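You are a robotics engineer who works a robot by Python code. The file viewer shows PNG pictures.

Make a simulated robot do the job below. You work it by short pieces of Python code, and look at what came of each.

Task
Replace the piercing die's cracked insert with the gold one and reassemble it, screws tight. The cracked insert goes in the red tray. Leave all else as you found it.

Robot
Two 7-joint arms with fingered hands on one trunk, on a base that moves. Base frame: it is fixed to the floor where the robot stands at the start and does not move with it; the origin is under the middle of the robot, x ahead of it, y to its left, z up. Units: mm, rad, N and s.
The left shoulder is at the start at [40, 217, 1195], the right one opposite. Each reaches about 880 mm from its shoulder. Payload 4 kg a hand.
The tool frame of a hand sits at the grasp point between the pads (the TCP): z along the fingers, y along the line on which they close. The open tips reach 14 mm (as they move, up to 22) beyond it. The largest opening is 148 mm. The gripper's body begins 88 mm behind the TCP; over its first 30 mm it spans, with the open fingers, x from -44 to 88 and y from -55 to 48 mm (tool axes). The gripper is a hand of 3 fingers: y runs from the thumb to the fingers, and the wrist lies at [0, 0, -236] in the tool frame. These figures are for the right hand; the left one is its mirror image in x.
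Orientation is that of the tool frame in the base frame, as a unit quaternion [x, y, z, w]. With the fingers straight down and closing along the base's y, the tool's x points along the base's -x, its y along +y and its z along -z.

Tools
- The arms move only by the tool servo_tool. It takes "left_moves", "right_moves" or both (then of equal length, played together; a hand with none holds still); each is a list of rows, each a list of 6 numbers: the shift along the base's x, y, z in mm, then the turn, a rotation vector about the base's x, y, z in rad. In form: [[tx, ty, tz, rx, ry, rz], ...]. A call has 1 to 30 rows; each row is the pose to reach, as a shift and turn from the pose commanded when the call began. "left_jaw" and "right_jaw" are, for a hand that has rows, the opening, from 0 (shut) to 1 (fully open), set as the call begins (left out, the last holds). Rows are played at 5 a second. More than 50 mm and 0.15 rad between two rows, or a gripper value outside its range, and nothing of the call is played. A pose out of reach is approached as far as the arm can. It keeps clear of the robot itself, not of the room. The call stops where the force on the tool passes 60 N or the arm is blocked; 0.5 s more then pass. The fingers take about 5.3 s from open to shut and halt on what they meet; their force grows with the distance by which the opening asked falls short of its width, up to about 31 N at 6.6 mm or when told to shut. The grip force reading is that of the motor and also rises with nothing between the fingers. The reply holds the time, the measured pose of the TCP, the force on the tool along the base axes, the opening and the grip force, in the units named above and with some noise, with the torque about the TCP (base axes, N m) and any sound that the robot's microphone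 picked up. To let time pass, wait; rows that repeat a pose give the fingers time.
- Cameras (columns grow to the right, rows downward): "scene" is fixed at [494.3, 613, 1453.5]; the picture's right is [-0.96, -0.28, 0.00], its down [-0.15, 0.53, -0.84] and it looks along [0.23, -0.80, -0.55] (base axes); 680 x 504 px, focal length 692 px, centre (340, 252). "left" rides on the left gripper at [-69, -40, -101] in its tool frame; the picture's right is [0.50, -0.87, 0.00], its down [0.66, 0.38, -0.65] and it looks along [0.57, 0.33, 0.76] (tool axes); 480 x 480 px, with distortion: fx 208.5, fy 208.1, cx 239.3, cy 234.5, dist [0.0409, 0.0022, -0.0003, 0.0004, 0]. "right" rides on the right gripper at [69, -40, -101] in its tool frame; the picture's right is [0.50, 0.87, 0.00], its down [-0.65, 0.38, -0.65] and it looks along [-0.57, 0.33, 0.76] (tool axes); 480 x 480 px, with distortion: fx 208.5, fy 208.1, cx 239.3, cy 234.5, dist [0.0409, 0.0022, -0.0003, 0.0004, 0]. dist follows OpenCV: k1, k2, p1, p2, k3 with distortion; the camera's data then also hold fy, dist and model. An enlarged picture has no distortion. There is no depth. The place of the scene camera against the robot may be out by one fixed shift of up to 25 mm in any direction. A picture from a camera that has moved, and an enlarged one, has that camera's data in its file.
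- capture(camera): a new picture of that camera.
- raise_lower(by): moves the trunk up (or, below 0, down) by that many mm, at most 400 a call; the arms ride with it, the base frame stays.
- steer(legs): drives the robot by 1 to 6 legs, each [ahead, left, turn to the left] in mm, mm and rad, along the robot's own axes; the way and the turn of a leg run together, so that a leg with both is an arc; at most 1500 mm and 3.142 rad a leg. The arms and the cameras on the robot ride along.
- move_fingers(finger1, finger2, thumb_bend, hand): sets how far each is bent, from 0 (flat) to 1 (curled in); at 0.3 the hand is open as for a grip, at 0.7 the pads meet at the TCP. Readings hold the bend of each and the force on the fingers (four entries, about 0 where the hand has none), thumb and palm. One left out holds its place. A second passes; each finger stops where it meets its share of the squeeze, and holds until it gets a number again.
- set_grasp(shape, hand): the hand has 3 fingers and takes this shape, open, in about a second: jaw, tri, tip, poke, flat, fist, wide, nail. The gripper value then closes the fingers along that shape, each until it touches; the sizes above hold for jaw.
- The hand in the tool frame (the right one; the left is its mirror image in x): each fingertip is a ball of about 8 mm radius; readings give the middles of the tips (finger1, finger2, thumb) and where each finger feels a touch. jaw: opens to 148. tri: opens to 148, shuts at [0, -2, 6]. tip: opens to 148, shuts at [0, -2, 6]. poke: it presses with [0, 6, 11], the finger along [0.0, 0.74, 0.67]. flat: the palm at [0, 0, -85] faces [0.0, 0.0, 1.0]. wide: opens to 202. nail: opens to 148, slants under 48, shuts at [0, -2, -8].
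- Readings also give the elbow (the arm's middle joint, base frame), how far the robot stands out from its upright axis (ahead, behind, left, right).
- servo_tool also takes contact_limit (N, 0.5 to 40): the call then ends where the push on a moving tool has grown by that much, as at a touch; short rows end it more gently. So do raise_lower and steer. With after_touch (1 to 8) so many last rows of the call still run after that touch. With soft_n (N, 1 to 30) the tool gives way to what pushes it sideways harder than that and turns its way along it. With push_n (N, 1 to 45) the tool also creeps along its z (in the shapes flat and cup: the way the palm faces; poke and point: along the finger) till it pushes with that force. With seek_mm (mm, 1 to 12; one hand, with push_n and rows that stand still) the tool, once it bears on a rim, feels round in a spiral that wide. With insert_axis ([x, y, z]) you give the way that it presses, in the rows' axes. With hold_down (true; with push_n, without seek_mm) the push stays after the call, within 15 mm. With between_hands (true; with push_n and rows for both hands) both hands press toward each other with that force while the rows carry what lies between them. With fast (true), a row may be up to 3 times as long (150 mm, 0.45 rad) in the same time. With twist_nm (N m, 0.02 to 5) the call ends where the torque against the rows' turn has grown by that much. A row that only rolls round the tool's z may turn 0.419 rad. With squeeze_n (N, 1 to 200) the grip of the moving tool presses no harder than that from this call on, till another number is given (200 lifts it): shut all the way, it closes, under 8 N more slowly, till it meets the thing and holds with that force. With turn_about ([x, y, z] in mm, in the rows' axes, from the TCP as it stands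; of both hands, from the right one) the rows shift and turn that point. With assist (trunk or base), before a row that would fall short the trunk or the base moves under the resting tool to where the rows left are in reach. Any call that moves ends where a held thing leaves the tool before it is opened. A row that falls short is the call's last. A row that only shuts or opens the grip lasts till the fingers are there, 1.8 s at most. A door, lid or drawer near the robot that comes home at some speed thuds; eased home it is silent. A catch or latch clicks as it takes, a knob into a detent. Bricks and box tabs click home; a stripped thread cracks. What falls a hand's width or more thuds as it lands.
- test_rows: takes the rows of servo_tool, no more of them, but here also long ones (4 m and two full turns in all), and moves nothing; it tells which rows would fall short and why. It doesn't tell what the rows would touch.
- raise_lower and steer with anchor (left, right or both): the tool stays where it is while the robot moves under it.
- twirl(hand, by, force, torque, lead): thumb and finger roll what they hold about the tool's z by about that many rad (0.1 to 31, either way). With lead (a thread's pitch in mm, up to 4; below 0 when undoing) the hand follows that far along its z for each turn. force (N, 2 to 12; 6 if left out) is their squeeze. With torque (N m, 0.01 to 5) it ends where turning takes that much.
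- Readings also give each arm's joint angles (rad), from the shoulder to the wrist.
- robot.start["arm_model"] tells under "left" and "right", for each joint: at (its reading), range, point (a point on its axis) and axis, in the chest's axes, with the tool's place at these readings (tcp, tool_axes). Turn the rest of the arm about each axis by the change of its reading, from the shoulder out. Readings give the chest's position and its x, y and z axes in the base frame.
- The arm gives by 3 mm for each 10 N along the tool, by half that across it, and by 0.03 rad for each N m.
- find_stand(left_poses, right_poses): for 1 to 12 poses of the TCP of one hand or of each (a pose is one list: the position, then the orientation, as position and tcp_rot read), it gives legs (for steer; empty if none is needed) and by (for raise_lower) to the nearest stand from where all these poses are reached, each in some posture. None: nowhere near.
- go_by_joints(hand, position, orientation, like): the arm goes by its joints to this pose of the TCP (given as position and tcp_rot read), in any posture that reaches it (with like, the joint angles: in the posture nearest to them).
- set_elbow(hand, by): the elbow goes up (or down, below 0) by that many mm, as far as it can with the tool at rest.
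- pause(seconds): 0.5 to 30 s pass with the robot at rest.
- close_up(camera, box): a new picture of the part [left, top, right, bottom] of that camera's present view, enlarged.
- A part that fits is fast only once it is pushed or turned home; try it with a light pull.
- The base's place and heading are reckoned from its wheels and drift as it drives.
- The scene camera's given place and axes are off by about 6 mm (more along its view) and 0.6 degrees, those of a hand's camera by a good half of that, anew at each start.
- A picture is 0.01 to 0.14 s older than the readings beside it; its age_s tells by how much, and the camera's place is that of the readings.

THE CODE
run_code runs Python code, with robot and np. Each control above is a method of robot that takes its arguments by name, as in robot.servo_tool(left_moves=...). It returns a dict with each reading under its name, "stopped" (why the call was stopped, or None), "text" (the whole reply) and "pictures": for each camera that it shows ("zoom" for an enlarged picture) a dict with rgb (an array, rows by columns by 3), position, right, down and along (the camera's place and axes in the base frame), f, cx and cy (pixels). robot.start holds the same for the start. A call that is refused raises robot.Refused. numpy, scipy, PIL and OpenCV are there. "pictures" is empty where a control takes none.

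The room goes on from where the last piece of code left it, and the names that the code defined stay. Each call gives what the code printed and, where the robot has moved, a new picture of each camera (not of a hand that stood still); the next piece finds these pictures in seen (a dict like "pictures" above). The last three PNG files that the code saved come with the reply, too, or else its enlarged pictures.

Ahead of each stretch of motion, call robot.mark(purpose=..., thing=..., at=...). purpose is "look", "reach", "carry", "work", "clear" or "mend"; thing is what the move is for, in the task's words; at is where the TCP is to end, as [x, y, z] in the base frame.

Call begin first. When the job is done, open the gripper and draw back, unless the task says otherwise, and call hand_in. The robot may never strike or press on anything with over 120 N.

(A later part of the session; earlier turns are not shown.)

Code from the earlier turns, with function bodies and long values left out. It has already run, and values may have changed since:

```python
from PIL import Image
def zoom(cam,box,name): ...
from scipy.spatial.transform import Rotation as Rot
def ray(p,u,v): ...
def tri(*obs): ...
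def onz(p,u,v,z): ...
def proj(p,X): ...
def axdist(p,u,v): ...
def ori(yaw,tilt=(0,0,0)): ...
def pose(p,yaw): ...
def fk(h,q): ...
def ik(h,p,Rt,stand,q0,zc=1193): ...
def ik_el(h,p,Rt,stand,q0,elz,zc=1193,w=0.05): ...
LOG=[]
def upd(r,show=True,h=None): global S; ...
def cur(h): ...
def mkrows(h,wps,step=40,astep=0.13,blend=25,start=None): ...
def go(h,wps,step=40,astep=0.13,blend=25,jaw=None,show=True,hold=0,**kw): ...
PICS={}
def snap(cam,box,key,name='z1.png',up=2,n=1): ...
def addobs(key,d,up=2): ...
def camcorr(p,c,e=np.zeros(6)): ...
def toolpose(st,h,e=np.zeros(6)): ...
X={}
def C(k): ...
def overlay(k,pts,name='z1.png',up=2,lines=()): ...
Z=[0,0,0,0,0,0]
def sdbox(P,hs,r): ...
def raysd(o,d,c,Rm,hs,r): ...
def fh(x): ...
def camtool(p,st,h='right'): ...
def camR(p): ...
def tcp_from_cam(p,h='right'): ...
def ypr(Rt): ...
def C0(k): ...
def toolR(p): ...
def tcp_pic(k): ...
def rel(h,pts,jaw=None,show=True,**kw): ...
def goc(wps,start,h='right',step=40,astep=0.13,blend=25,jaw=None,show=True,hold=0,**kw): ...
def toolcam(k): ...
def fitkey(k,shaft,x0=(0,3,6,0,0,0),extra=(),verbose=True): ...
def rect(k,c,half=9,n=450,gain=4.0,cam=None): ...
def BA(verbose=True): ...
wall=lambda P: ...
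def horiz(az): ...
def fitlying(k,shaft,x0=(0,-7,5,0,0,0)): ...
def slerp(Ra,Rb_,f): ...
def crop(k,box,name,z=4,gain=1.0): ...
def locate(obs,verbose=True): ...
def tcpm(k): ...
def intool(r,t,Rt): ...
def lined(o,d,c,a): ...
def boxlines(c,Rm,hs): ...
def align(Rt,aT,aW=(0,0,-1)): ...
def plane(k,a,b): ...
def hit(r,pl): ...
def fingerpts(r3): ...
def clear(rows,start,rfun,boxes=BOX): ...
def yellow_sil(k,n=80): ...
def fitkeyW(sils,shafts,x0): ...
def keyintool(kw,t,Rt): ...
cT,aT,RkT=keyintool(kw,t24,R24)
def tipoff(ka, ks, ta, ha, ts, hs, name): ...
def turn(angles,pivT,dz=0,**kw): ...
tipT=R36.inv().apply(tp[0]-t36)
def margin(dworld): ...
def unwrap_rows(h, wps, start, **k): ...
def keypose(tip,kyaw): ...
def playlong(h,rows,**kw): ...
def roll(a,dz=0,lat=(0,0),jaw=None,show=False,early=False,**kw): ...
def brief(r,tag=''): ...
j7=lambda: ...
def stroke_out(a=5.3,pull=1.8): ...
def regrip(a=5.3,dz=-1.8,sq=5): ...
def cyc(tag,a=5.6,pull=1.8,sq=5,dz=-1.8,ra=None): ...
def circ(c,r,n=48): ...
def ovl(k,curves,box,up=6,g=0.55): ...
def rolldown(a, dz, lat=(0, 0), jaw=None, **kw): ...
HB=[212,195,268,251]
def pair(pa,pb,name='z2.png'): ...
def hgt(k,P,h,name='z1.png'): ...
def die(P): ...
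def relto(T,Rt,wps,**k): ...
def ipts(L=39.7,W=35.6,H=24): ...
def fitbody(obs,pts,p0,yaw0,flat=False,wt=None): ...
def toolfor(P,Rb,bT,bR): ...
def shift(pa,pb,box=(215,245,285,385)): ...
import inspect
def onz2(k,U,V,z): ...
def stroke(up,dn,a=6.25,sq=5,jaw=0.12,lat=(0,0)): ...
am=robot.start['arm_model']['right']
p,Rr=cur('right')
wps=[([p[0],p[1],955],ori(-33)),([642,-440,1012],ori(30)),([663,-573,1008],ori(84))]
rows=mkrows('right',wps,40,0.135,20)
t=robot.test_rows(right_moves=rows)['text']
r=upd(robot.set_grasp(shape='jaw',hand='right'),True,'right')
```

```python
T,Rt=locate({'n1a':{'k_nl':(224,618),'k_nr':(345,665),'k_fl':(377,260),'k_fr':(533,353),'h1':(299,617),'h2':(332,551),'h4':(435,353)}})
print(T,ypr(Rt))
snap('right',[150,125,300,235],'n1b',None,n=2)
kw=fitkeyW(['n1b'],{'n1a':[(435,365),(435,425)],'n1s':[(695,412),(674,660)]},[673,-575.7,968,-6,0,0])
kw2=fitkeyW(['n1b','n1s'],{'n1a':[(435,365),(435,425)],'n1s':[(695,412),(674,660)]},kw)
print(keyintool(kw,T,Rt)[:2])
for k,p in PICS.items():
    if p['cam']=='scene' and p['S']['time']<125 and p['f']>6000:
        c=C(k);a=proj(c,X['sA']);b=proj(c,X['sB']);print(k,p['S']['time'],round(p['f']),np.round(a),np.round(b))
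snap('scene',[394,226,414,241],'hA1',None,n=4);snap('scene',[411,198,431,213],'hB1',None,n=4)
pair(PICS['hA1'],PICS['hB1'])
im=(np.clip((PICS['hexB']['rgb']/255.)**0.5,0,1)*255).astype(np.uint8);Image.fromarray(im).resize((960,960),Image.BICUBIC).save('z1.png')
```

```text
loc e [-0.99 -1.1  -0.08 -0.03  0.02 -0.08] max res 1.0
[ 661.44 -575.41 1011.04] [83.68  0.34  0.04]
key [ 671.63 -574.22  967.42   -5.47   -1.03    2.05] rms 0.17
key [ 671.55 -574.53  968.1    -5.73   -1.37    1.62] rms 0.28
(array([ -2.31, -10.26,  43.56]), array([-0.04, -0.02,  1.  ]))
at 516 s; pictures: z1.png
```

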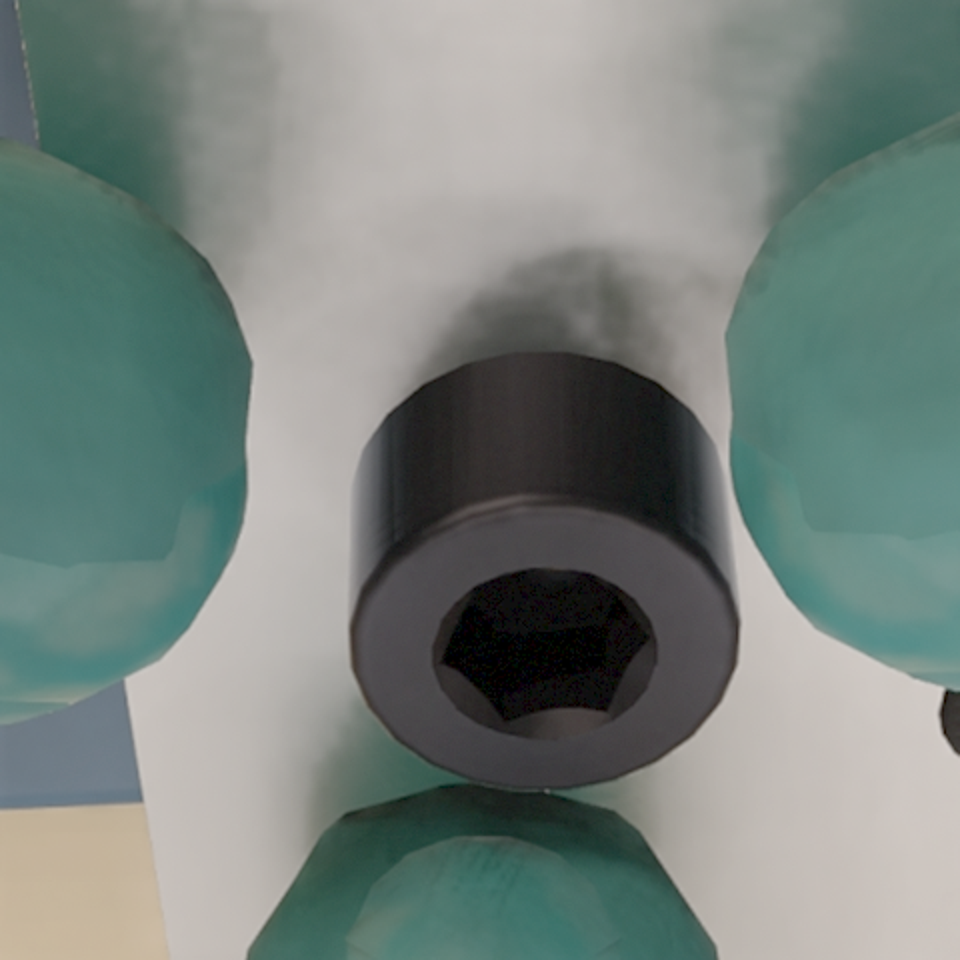

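```python
def hexang(k,pts,z=920.9):
    P=np.array([onz(C(k),U/2,V/2,z)[:2] for U,V in pts]);e=np.diff(P,axis=0)
    a=np.degrees(np.arctan2(e[:,1],e[:,0]));m=np.degrees(np.angle(np.exp(6j*np.radians(a)).sum()))/6
    print(np.round(a%60,1),np.round(np.linalg.norm(e,axis=1),2),'corner angle',round(m%60,1));return m%60
hexB=hexang('hexB',[(441,664),(505,722),(608,712),(650,640)])
hexA=hexang('a4r',[((986-720)*4/3,503*4/3),((1029-720)*4/3,546*4/3),((1108-720)*4/3,544*4/3),((1143-720)*4/3,495*4/3)])
for k,p in PICS.items():
    if p['cam']=='scene' and p['S']['time']<125:
        c=C(k);a=proj(c,X['sA']);b=proj(c,X['sB'])
        if (0<a[0]<680 and 0<a[1]<504) or (0<b[0]<680 and 0<b[1]<504): print(k,p['S']['time'],round(p['f']),np.round(a),np.round(b))
def gam(k,g=0.5,up=2):
    im=Image.fromarray((255*(PICS[k]['rgb']/255.)**g).astype(np.uint8));return im.resize((im.width*up,im.height*up),Image.BICUBIC)
gam('hA1').save('z3.png');gam('hB1').save('z4.png')
```

```text
[30.4 27.8 28.3] [3.46 3.59 3.53] corner angle 28.8
[53.8 49.2 49.8] [3.27 3.65 3.36] corner angle 50.9
s2 13.2 2684 [297. 320.] [365. 208.]
s3 15.3 3088 [306. 279.] [384. 150.]
s4 20.1 3088 [306. 368.] [384. 239.]
s5 23.8 2908 [314. 599.] [388. 477.]
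s6 25.2 2908 [314. 599.] [388. 477.]
s7 27.6 2908 [314. 599.] [388. 477.]
s11 40.5 2908 [251. 494.] [325. 372.]
s12 40.5 3088 [150. 368.] [228. 239.]
s13 43.5 3088 [150. 368.] [228. 239.]
s15 49.5 3088 [150. 368.] [228. 239.]
s16 51.1 3088 [150. 368.] [228. 239.]
s17 55.1 2908 [230. 620.] [304. 498.]
s17c 55.1 2908 [230. 620.] [304. 498.]
s25 83.8 2908 [272. 515.] [346. 393.]
s26 85.9 2908 [272. 515.] [346. 393.]
s27 87.4 2908 [272. 515.] [346. 393.]
s28 88.2 5816 [162. 525.] [310. 283.]
s29 89.0 5816 [162. 525.] [310. 283.]
s30 91.6 2908 [272. 515.] [346. 393.]
s31 92.4 2908 [272. 515.] [346. 393.]
s32 94.3 2908 [272. 515.] [346. 393.]
s33 97.9 2908 [272. 515.] [346. 393.]
s34 100.5 2908 [272. 515.] [346. 393.]
s35 104.5 5816 [330. 315.] [478.  73.]
s36 106.2 5816 [330. 315.] [478.  73.]
s37 107.8 5816 [330. 315.] [478.  73.]
s38 109.0 5816 [330. 315.] [478.  73.]
s39 109.9 5816 [330. 315.] [478.  73.]
s40 116.0 5816 [330. 315.] [478.  73.]
s41 120.2 5816 [330. 315.] [478.  73.]
at 516 s; pictures: z3.png, z4.png
```

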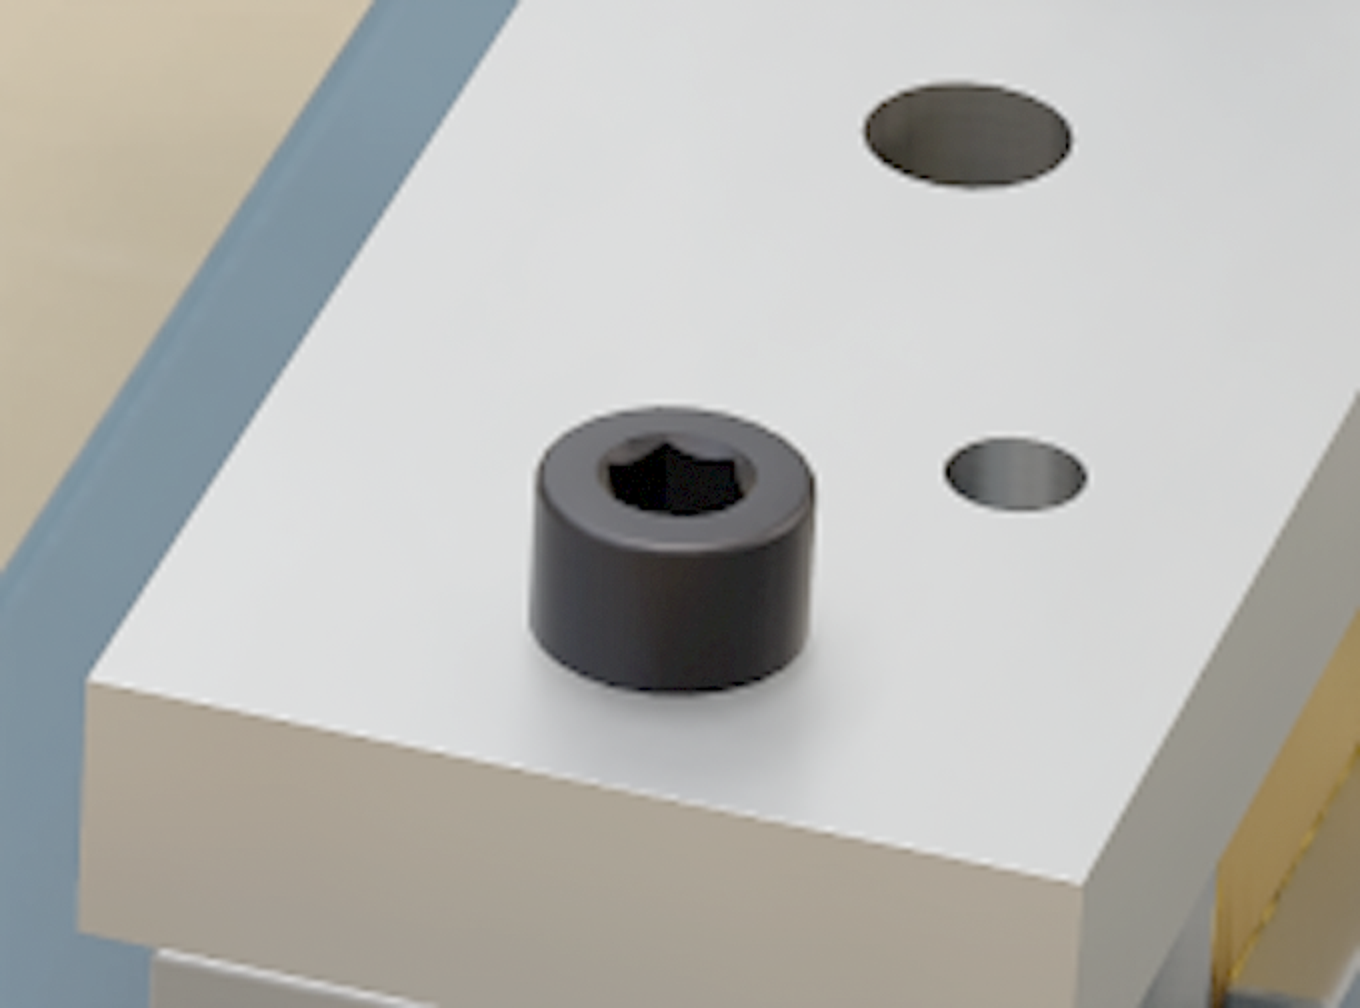

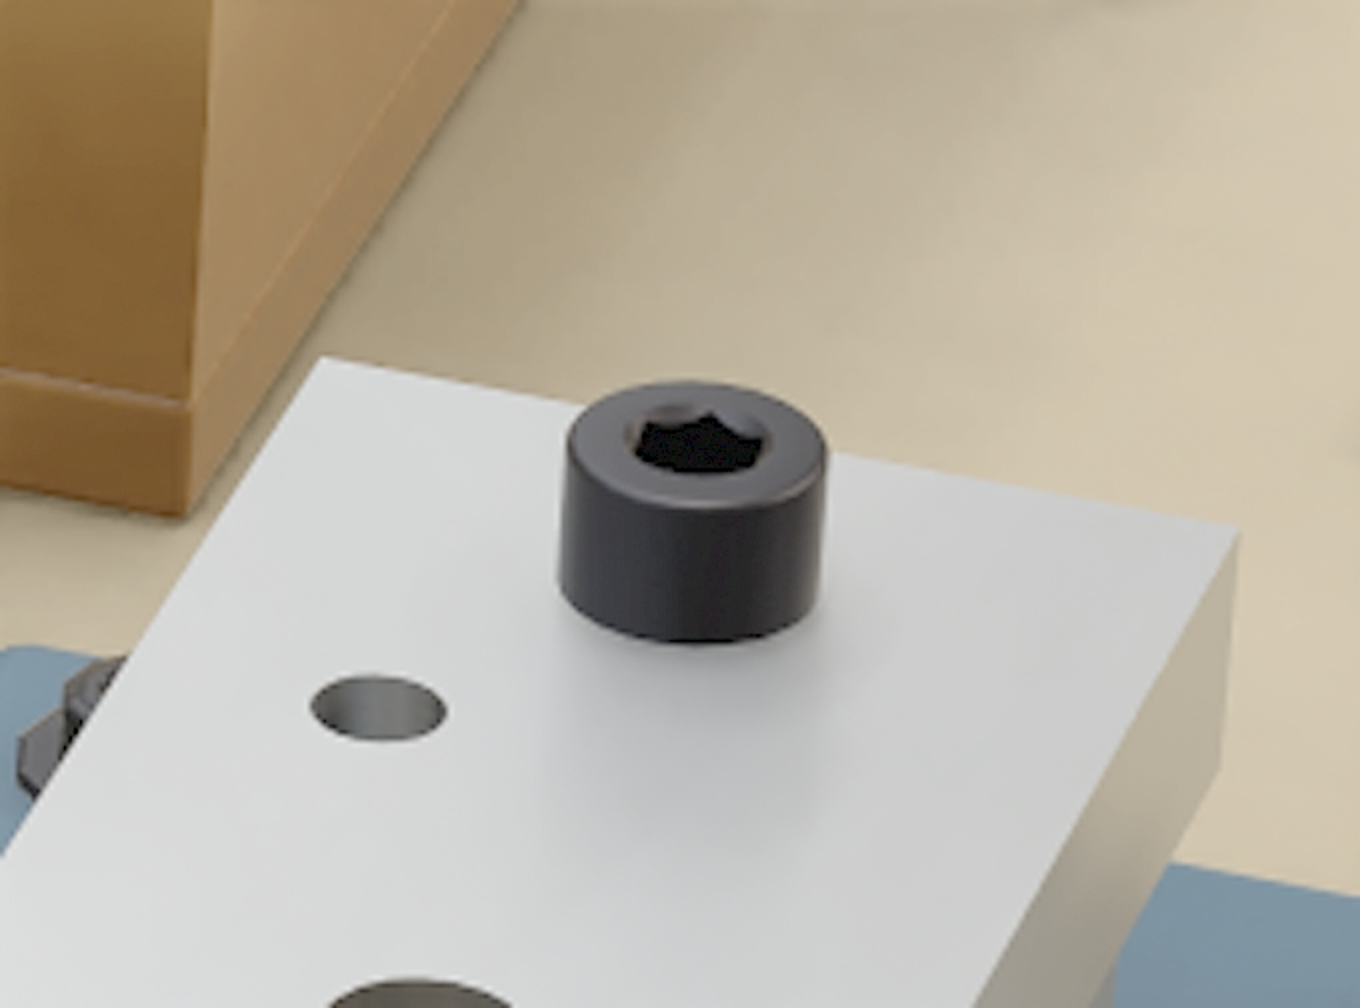

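```python
hexang('hA1',[(611,466),(667,442),(735,459),(747,496)]);hexang('hB1',[(643,422),(710,411),(765,440)])
full=robot.capture(camera='scene')['pictures']['scene']
def boxof(k):
    p=PICS[k];d=np.array(p['along']);u=full['cx']+full['f']*(d@full['right'])/(d@full['along']);v=full['cy']+full['f']*(d@full['down'])/(d@full['along'])
    return u,v,680*full['f']/p['f'],504*full['f']/p['f'],p['cx'],p['cy']
for k in ['s35','s28','s4','s12','s16']: print(k,np.round(boxof(k),2),PICS[k]['r'].get('text','')[:200])
```

```text
[52.9 49.2 50.8] [3.5  3.42 3.29] corner angle 51.0
[33.3 25.3] [3.64 3.85] corner angle 29.3
s35 [ 339.99  251.95   80.96   60.   -206.    478.8 ] 8.40 times; it has an f, cx and cy of its own
s28 [ 339.99  251.95   80.96   60.   -374.    688.8 ] 8.40 times; it has an f, cx and cy of its own
s4 [339.99 251.95 152.47 113.    21.1  454.9 ] 4.46 times; it has an f, cx and cy of its own
s12 [ 339.99  251.95  152.47  113.   -135.    454.9 ] 4.46 times; it has an f, cx and cy of its own
s16 [ 339.99  251.95  152.47  113.   -135.    454.9 ] 4.46 times; it has an f, cx and cy of its own
at 516 s; pictures: none, as the robot has not moved
```

```python
def same(k,new,n=4):
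    p=PICS[k];s=p['f']/full['f'];l=full['cx']-p['cx']/s;t=full['cy']-p['cy']/s;w=680/s;h=504/s;c=round(2*(l+w/2))
    a=int(np.ceil(l))+1;q=snap('scene',[a,round(t),c-a,round(t+h)],new,None,n=n);assert abs(q['cx']-p['cx'])<.2 and abs(q['cy']-p['cy'])<.2,(q['cx'],p['cx'],q['cy'],p['cy']);return q
def headshift(k,new,P):
    u,v=proj(C(k),[*P[:2],918]);s=PICS[k]['f']/np.linalg.norm(P-C(k)['position']);b=[int(u-8.5*s),int(v-8.5*s),int(u+8.5*s),int(v+8.5*s)]
    d,cc=shift(PICS[k],PICS[new],b);dz=proj(C(k),P+[0,0,1])-proj(C(k),P);print(k,'px',d,cc,'-> dz mm',round(d[1]/dz[1],3),'dx',round(-d[0]/s,3))
same('s35','r35');same('s16','r16');same('s4','r4')
headshift('s35','r35',X['sA'])
for k,n in (('s16','r16'),('s12','r16'),('s15','r16'),('s4','r4')):
    headshift(k,n,X['sA']);headshift(k,n,X['sB']);
for nm in ['bolt_nl']:
    for k,n in (('s16','r16'),('s4','r4')):
        u,v=proj(C(k),X[nm]);print(nm,k,u,v)
        if v<480:print(shift(PICS[k],PICS[n],[int(u-30),int(v-22),int(u+30),int(v+22)]))
a=np.hstack([PICS['s16']['rgb'][180:500,20:380],PICS['r16']['rgb'][180:500,20:380]])
Image.fromarray((255*(a/255.)**.6).astype(np.uint8)).resize((1440,640),Image.BICUBIC).save('z1.png')
```

```text
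s35 px [ 0.09 -0.1 ] 0.997 -> dz mm 0.021 dx -0.016
s16 px [0.08 0.  ] 0.999 -> dz mm -0.0 dx -0.027
s16 px [-0.49  0.11] 0.913 -> dz mm -0.045 dx 0.177
s12 px [ 0.08 -0.04] 0.999 -> dz mm 0.016 dx -0.027
s12 px [-0.03 -0.24] 0.99 -> dz mm 0.099 dx 0.011
s15 px [0.08 0.  ] 0.999 -> dz mm -0.0 dx -0.027
s15 px [-0.39  0.18] 0.889 -> dz mm -0.074 dx 0.141
s4 px [-0.04 -0.09] 0.997 -> dz mm 0.035 dx 0.013
s4 px [ 0.06 -0.32] 0.984 -> dz mm 0.132 dx -0.022
bolt_nl s16 4.398342064735289 496.00865229559406
bolt_nl s4 160.49834206473528 496.00865229559406
at 516 s; pictures: z1.png
```

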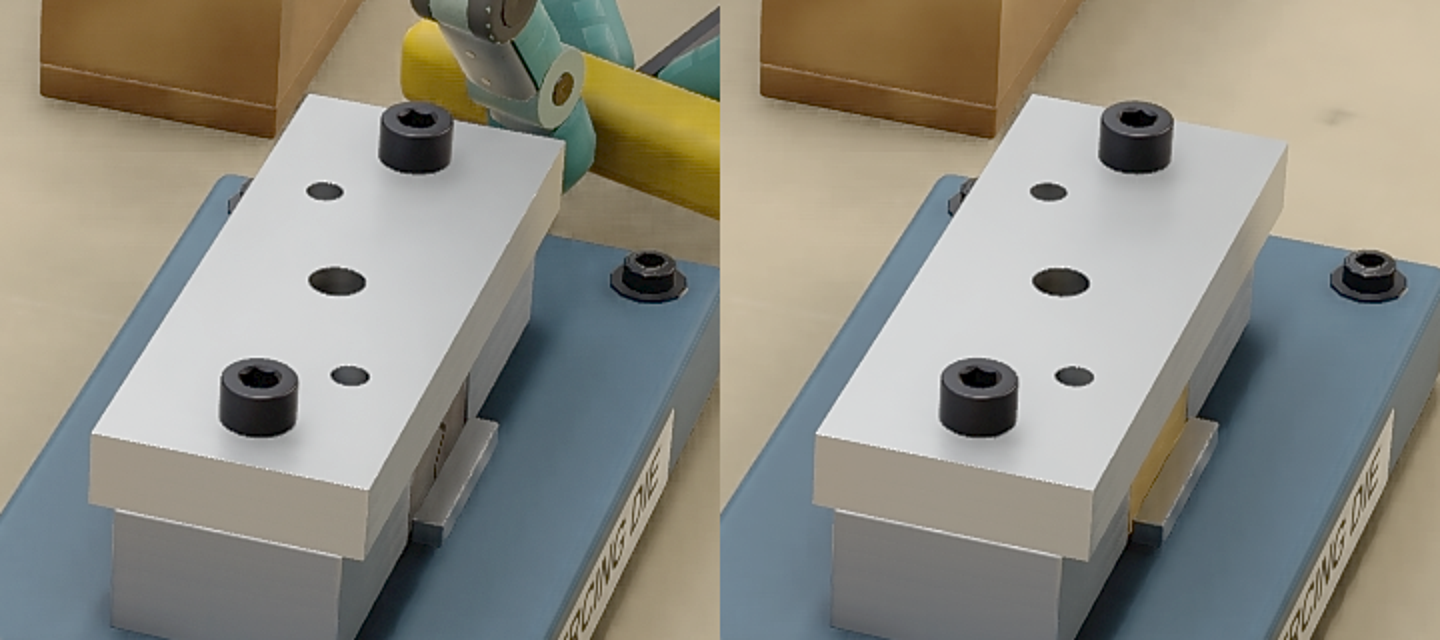

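```python
tgt=np.array([659.4,-573.6,973.0])
r=goc([(tgt,ori(84.4))],(T,Rt),step=14,jaw=0.86,show=True)
assert not r['stopped'] and max(r['right_finger forces'])<1
snap('right',[100,100,380,380],'n2a','z1.png',n=2)
snap('scene',[355,75,475,195],'n2s','z3.png',n=2)
for n in ['k_nl','k_nr','k_fl','k_fr','h1','h2','h3','h4']:
    print(n,np.round(proj(C('n2a'),X[n])*2))
```

```text
t 517.4 stopped: None
  right [660.5, -570.7, 972.6] ypr [84.49 -0.09  0.24] F [-0.9, -0.3, -0.6] M [-0.01, 0.04, 0.02] w 124.7 gf 0.1
    tips [[59.9, 34.9, 6.4], [-59.7, 35.0, 5.5], [0.0, -70.8, 6.0]] bend [0.37, 0.37, 0.36] ff [0.0, 0.1, 0.0, 0.1, 0.0, 0.0] q [1.745, 1.518, -1.463, 2.059, -2.255, 2.278, 0.101]
    {"right joints allow a turn about the tool's z of": [2.793, -3.142]}
k_nl [185. 474.]
k_nr [323. 526.]
k_fl [356.  78.]
k_fr [540. 189.]
h1 [271. 473.]
h2 [308. 404.]
h3 [356. 316.]
h4 [426. 186.]
at 517 s; pictures: scene, right, z1.png, z3.png
```

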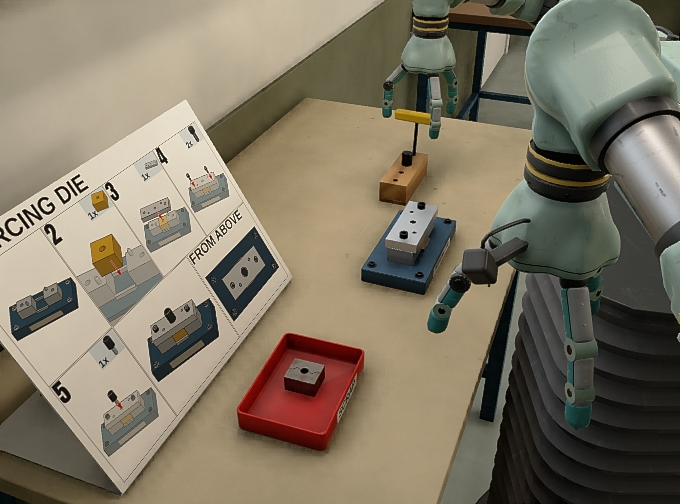

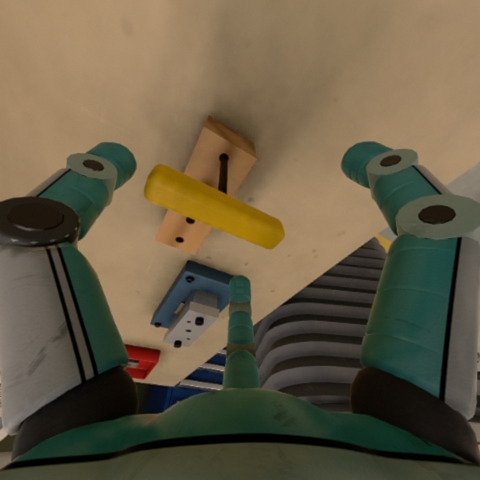

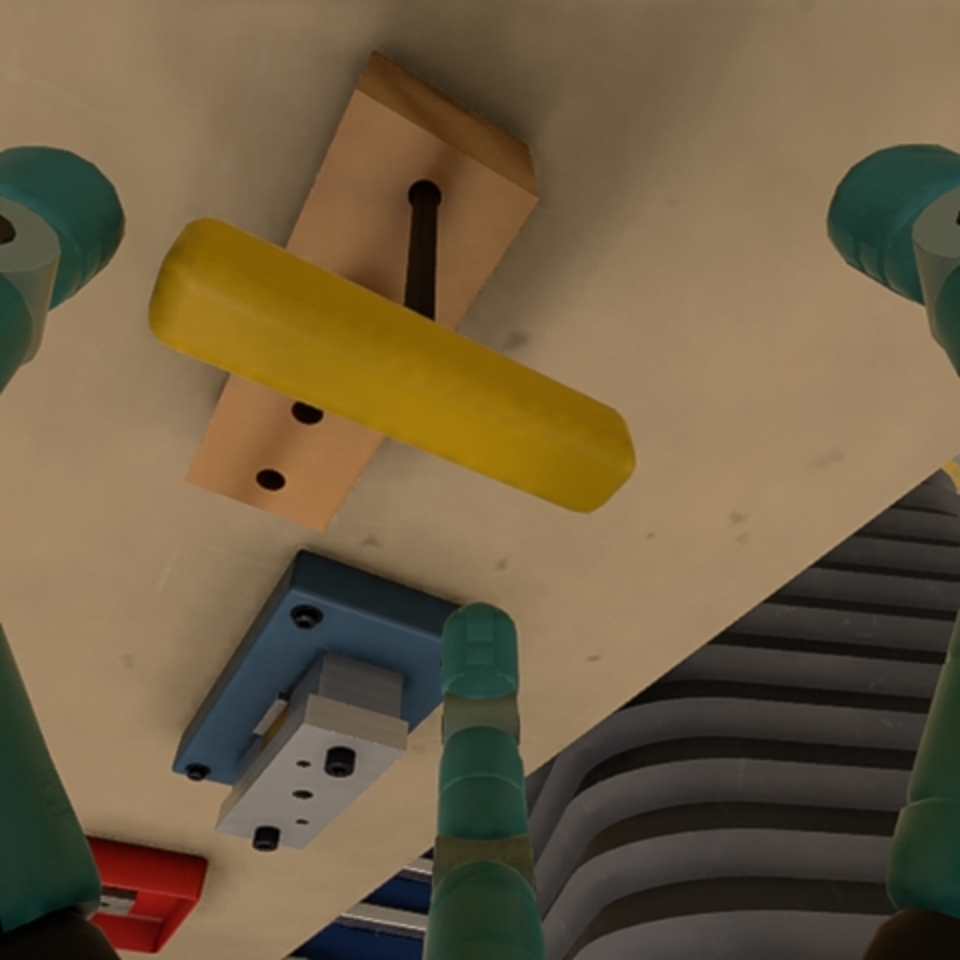

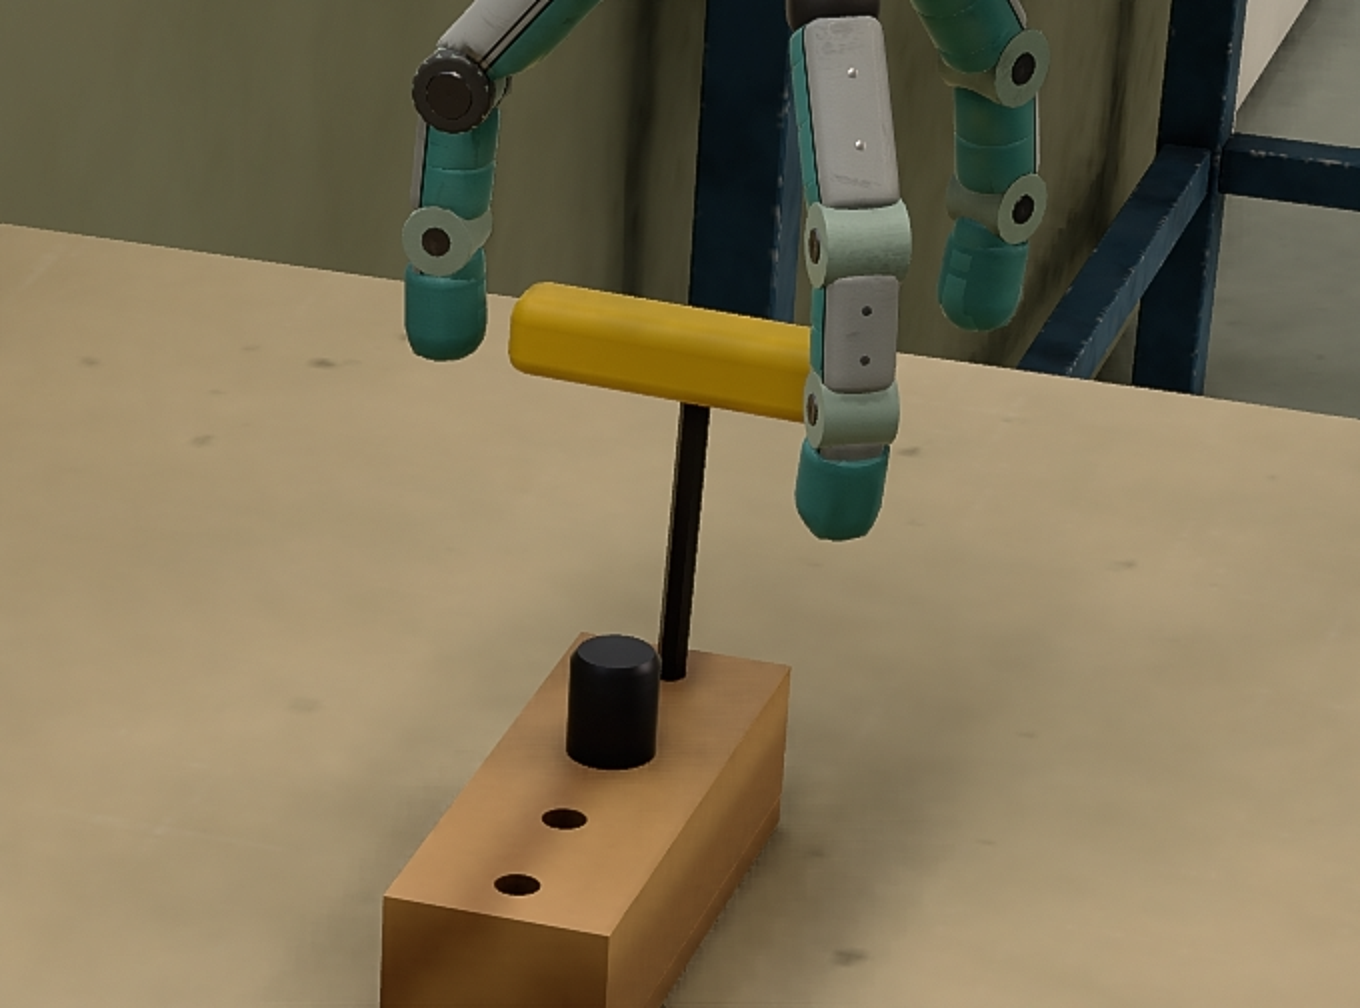

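```python
T,Rt=locate({'n2a':{'k_nl':(186,480),'k_nr':(324,532),'k_fl':(356,88),'k_fr':(539,199),'h1':(271,480),'h4':(424,196)}})
print(T,ypr(Rt),keyintool(kw2,T,Rt)[:2])
d=np.clip(tgt-T,-2,2);print(d)
r=rel('right',[d,d,d],jaw=0,squeeze_n=9)
snap('right',[100,100,380,380],'n3a','z1.png',n=2)
snap('scene',[355,75,475,195],'n3s','z3.png',n=2)
for n in ['k_nl','k_nr','k_fl','k_fr','h1','h2','h3','h4']:
    print(n,np.round(proj(C('n3a'),X[n])*2))
```

```text
loc e [ 0.62 -1.84 -1.02 -0.02 -0.03 -0.04] max res 1.2
[ 658.52 -573.18  971.93] [84.3  -0.06 -0.01] (array([  0.05, -13.1 ,   3.84]), array([-0.03, -0.02,  1.  ]))
[ 0.88 -0.42  1.07]
t 518.6 stopped: None
  right [661.4, -573.5, 974.6] ypr [84.49 -0.09  0.24] F [0.5, -0.2, 0.2] M [0.02, 0.0, -0.02] w 97.2 gf 0.0
    tips [[47.3, 27.0, 6.9], [-45.6, 26.1, 6.5], [0.9, -59.5, 5.8]] bend [0.45, 0.46, 0.42] ff [0.1, 0.1, 0.1, 0.1, 0.6, 0.0] q [1.747, 1.517, -1.461, 2.053, -2.258, 2.285, 0.094]
    {'left_mean force': [0.02, -0.11, 0.22], 'right_mean force': [0.11, 0.17, -0.08], 'right_touch': [None, None, [0.1, -52.6, 5.3]], "right joints allow a turn about the tool's z of": [2.793, -3.142]}
k_nl [192. 474.]
k_nr [329. 525.]
k_fl [363.  83.]
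k_fr [545. 191.]
h1 [277. 473.]
h2 [314. 405.]
h3 [362. 317.]
h4 [432. 189.]
at 521 s; pictures: scene, right, z1.png, z3.png
```

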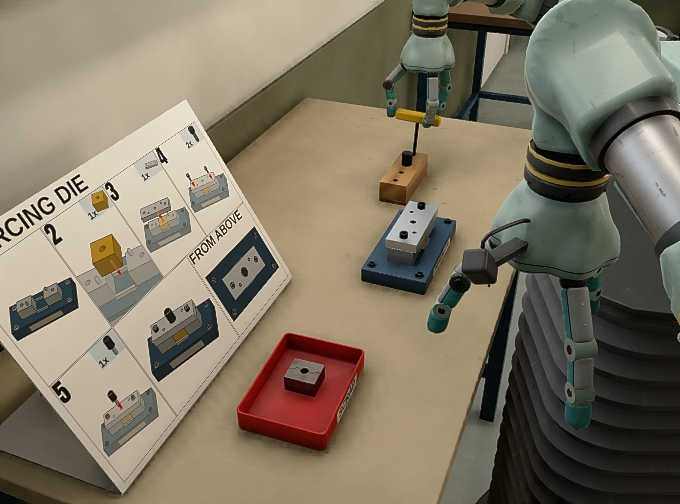

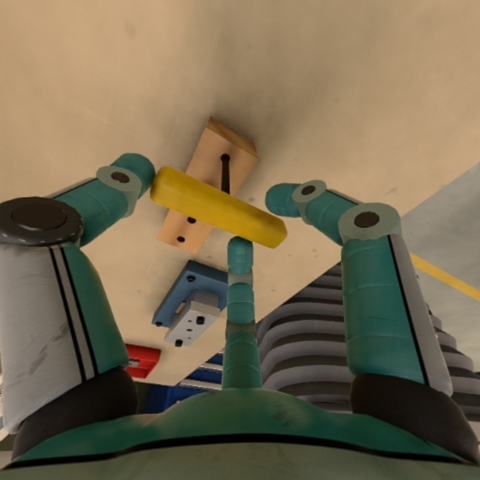

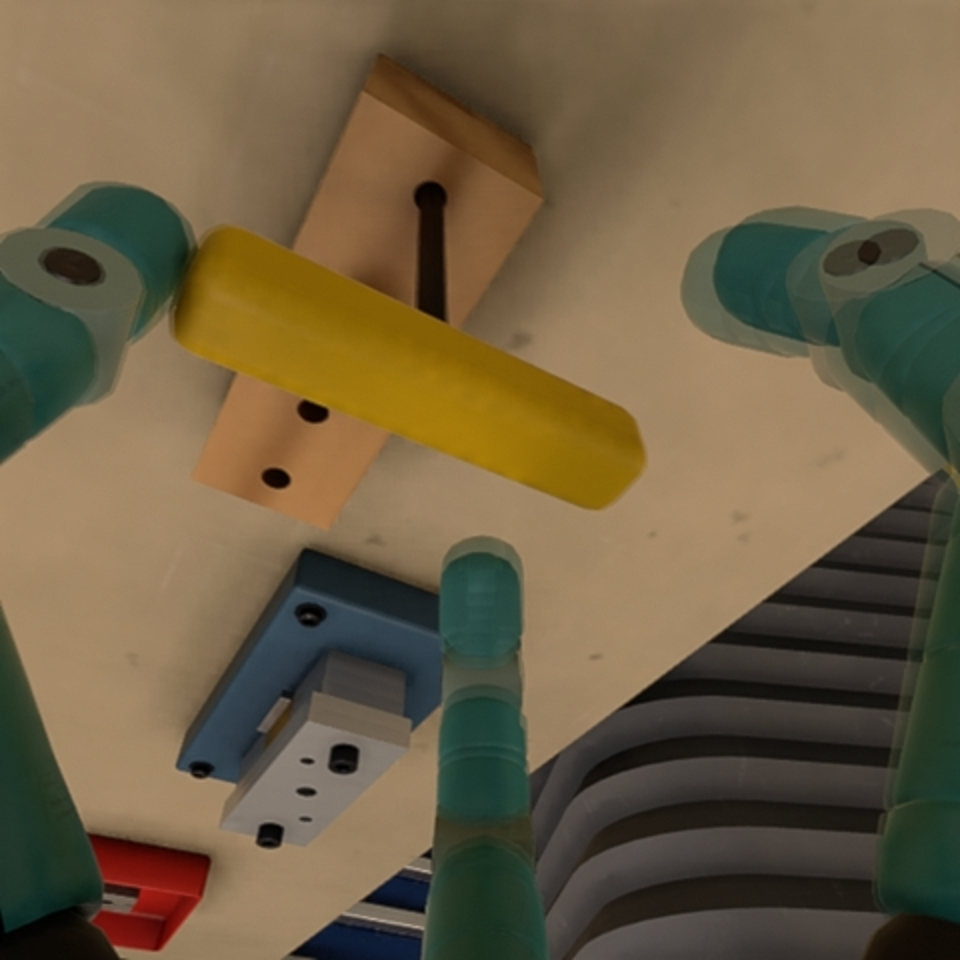

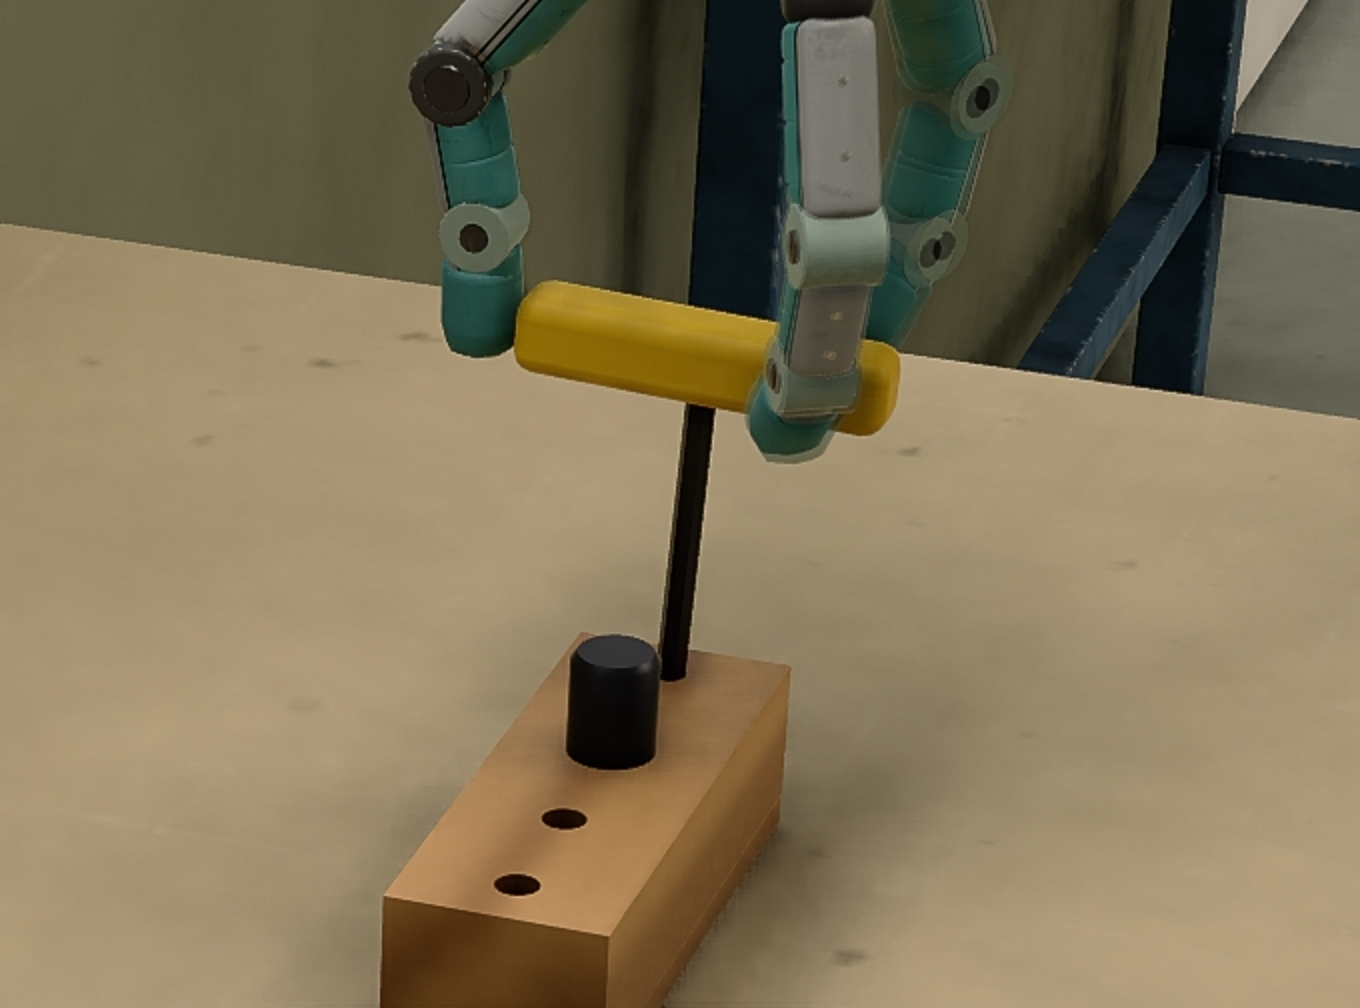

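```python
r=rel('right',[Z]*6,jaw=0,squeeze_n=12)
snap('right',[100,100,380,380],'n3a','z1.png',n=1)
snap('scene',[355,75,475,195],'n3s','z3.png',n=1)
for n in ['k_nl','k_nr','k_fl','k_fr','h1','h2','h3','h4']:
    print(n,np.round(proj(C('n3a'),X[n])*2))
```

```text
t 522.3 stopped: None
  right [662.4, -572.1, 972.8] ypr [84.41 -0.33  0.15] F [4.1, 0.0, 0.0] M [-0.01, -0.1, 0.02] w 56.4 gf 12.1
    tips [[14.9, 8.0, 4.6], [-13.0, 6.8, 5.3], [-0.7, -56.7, 6.7]] bend [0.66, 0.66, 0.45] ff [8.7, 9.0, 0.1, 0.1, 11.4, 0.0] q [1.747, 1.517, -1.459, 2.054, -2.258, 2.279, 0.096]
    {'left_mean force': [-0.05, 0.02, -0.18], 'right_mean force': [2.09, -0.03, 0.27], 'right_touch': [[9.8, 8.3, 4.8], [-7.8, 6.7, 4.8], [-0.2, -51.5, 7.2]], "right joints allow a turn about the tool's z of": [2.793, -3.142]}
k_nl [195. 476.]
k_nr [332. 528.]
k_fl [370.  86.]
k_fr [551. 195.]
h1 [280. 476.]
h2 [318. 408.]
h3 [367. 320.]
h4 [438. 193.]
at 522 s; pictures: scene, right, z1.png, z3.png
```

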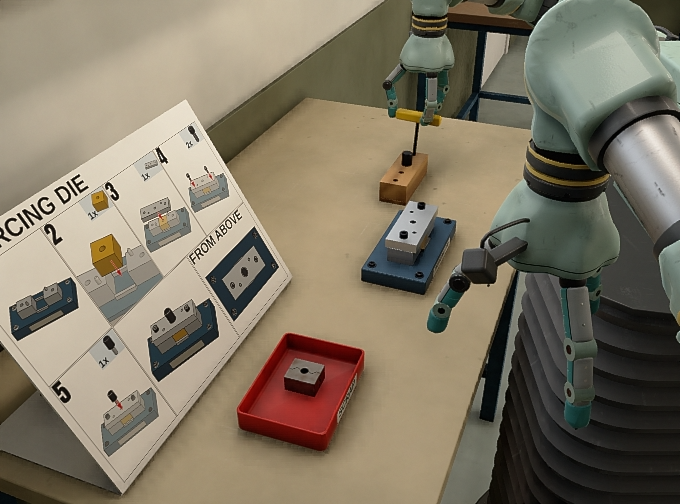

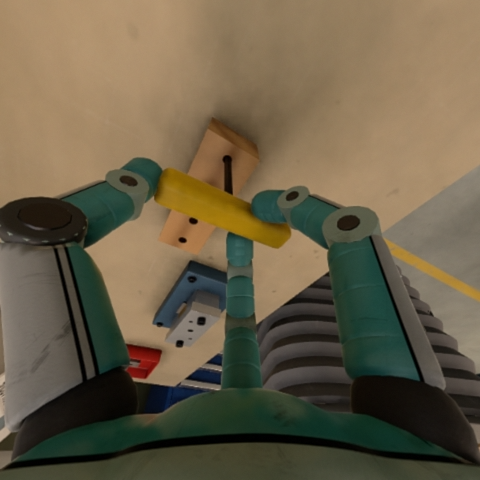

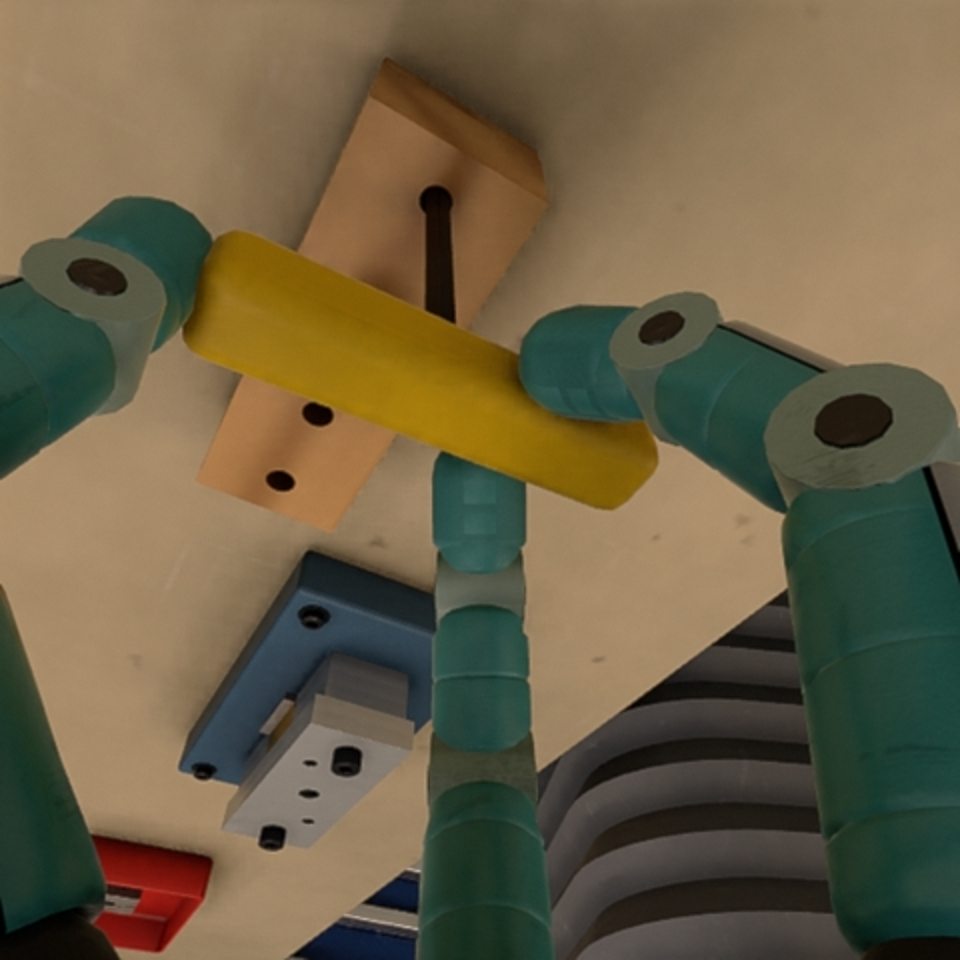

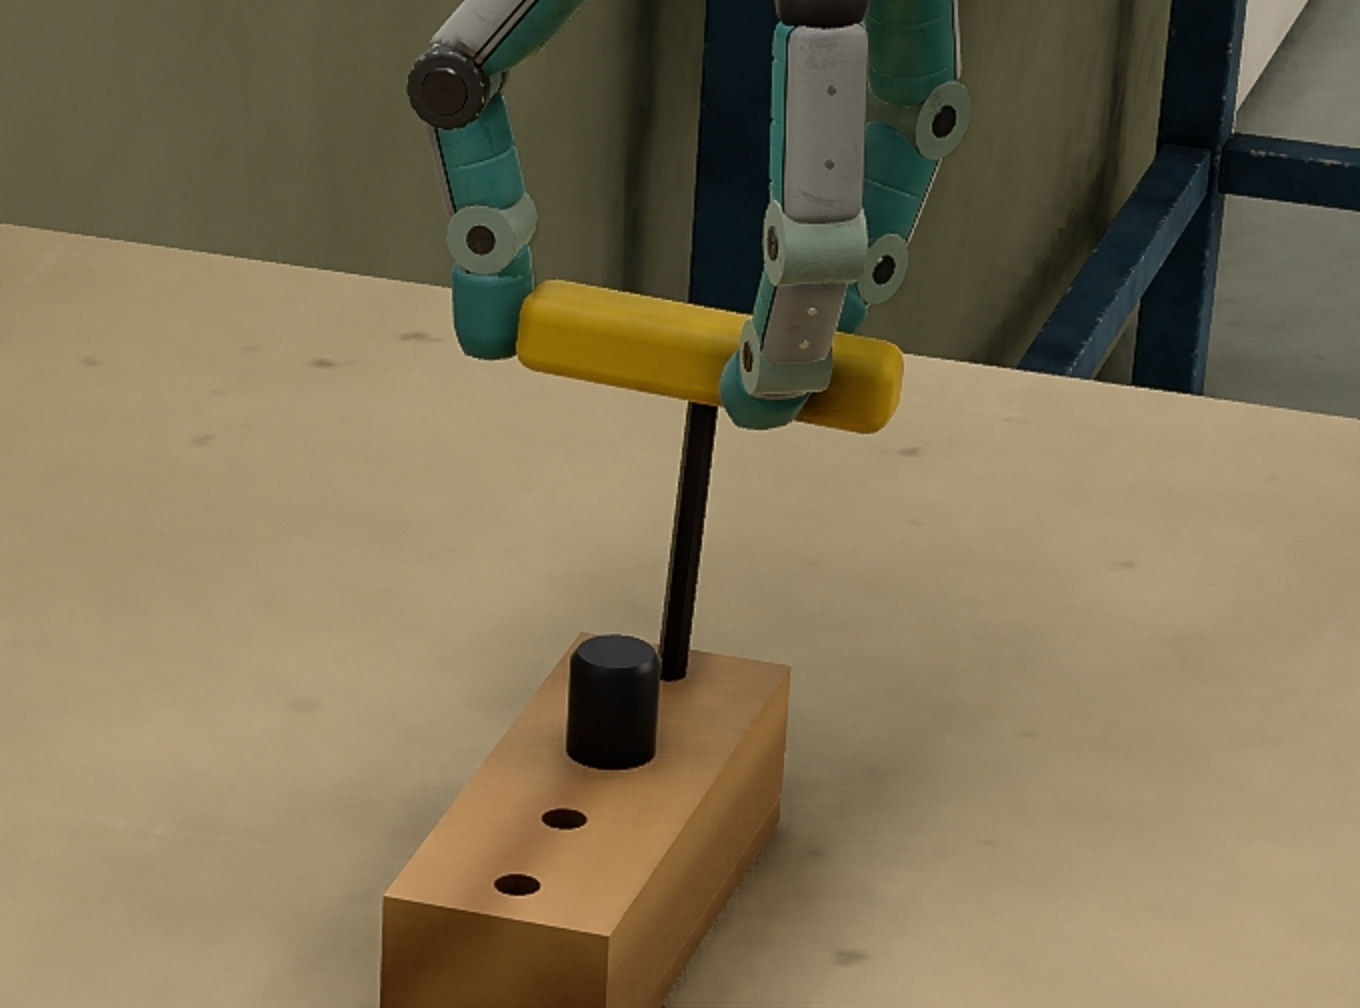

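```python
robot.mark(purpose='carry',thing='hex key: into the first screw',at=[611,-343,1030])
r=rel('right',[[1.2,0,3],[2,0,9],[1.8,0,18],[1.4,0,28],[1,0,40],[0.5,0,52],[0,0,60],[0,0,64]],jaw=0,squeeze_n=18)
snap('right',[100,40,380,320],'n4a','z1.png',n=2)
snap('right',[140,140,300,260],'n4b',None,n=2)
snap('scene',[355,60,475,180],'n4s','z3.png',n=2)
snap('right',[185,100,265,180],'n4t','z4.png',n=2)
for n in ['k_nl','k_nr','k_fl','k_fr','h1','h2','h3','h4']:
    print(n,np.round(proj(C('n4a'),X[n])*2))
```

```text
t 524.7 stopped: None
  right [662.3, -571.9, 1036.9] ypr [84.73 -0.07 -0.25] F [0.0, 0.6, -1.1] M [-0.02, 0.0, 0.0] w 54.8 gf 18.0
    tips [[14.9, 8.7, 5.3], [-13.0, 9.2, 5.2], [-0.2, -52.4, 6.4]] bend [0.65, 0.66, 0.46] ff [16.2, 16.5, 0.0, 0.1, 14.2, 0.1] q [1.911, 1.452, -1.428, 1.981, -2.429, 2.639, -0.152]
    {'right_touch': [[10.3, 10.4, 4.9], [-7.4, 8.3, 4.4], [-0.2, -47.9, 6.6]], "right joints allow a turn about the tool's z of": [3.316, -2.967]}
k_nl [237. 567.]
k_nr [350. 617.]
k_fl [392. 226.]
k_fr [533. 317.]
h1 [309. 567.]
h2 [342. 504.]
h3 [384. 425.]
h4 [443. 315.]
at 525 s; pictures: scene, right, z1.png, z3.png, z4.png
```

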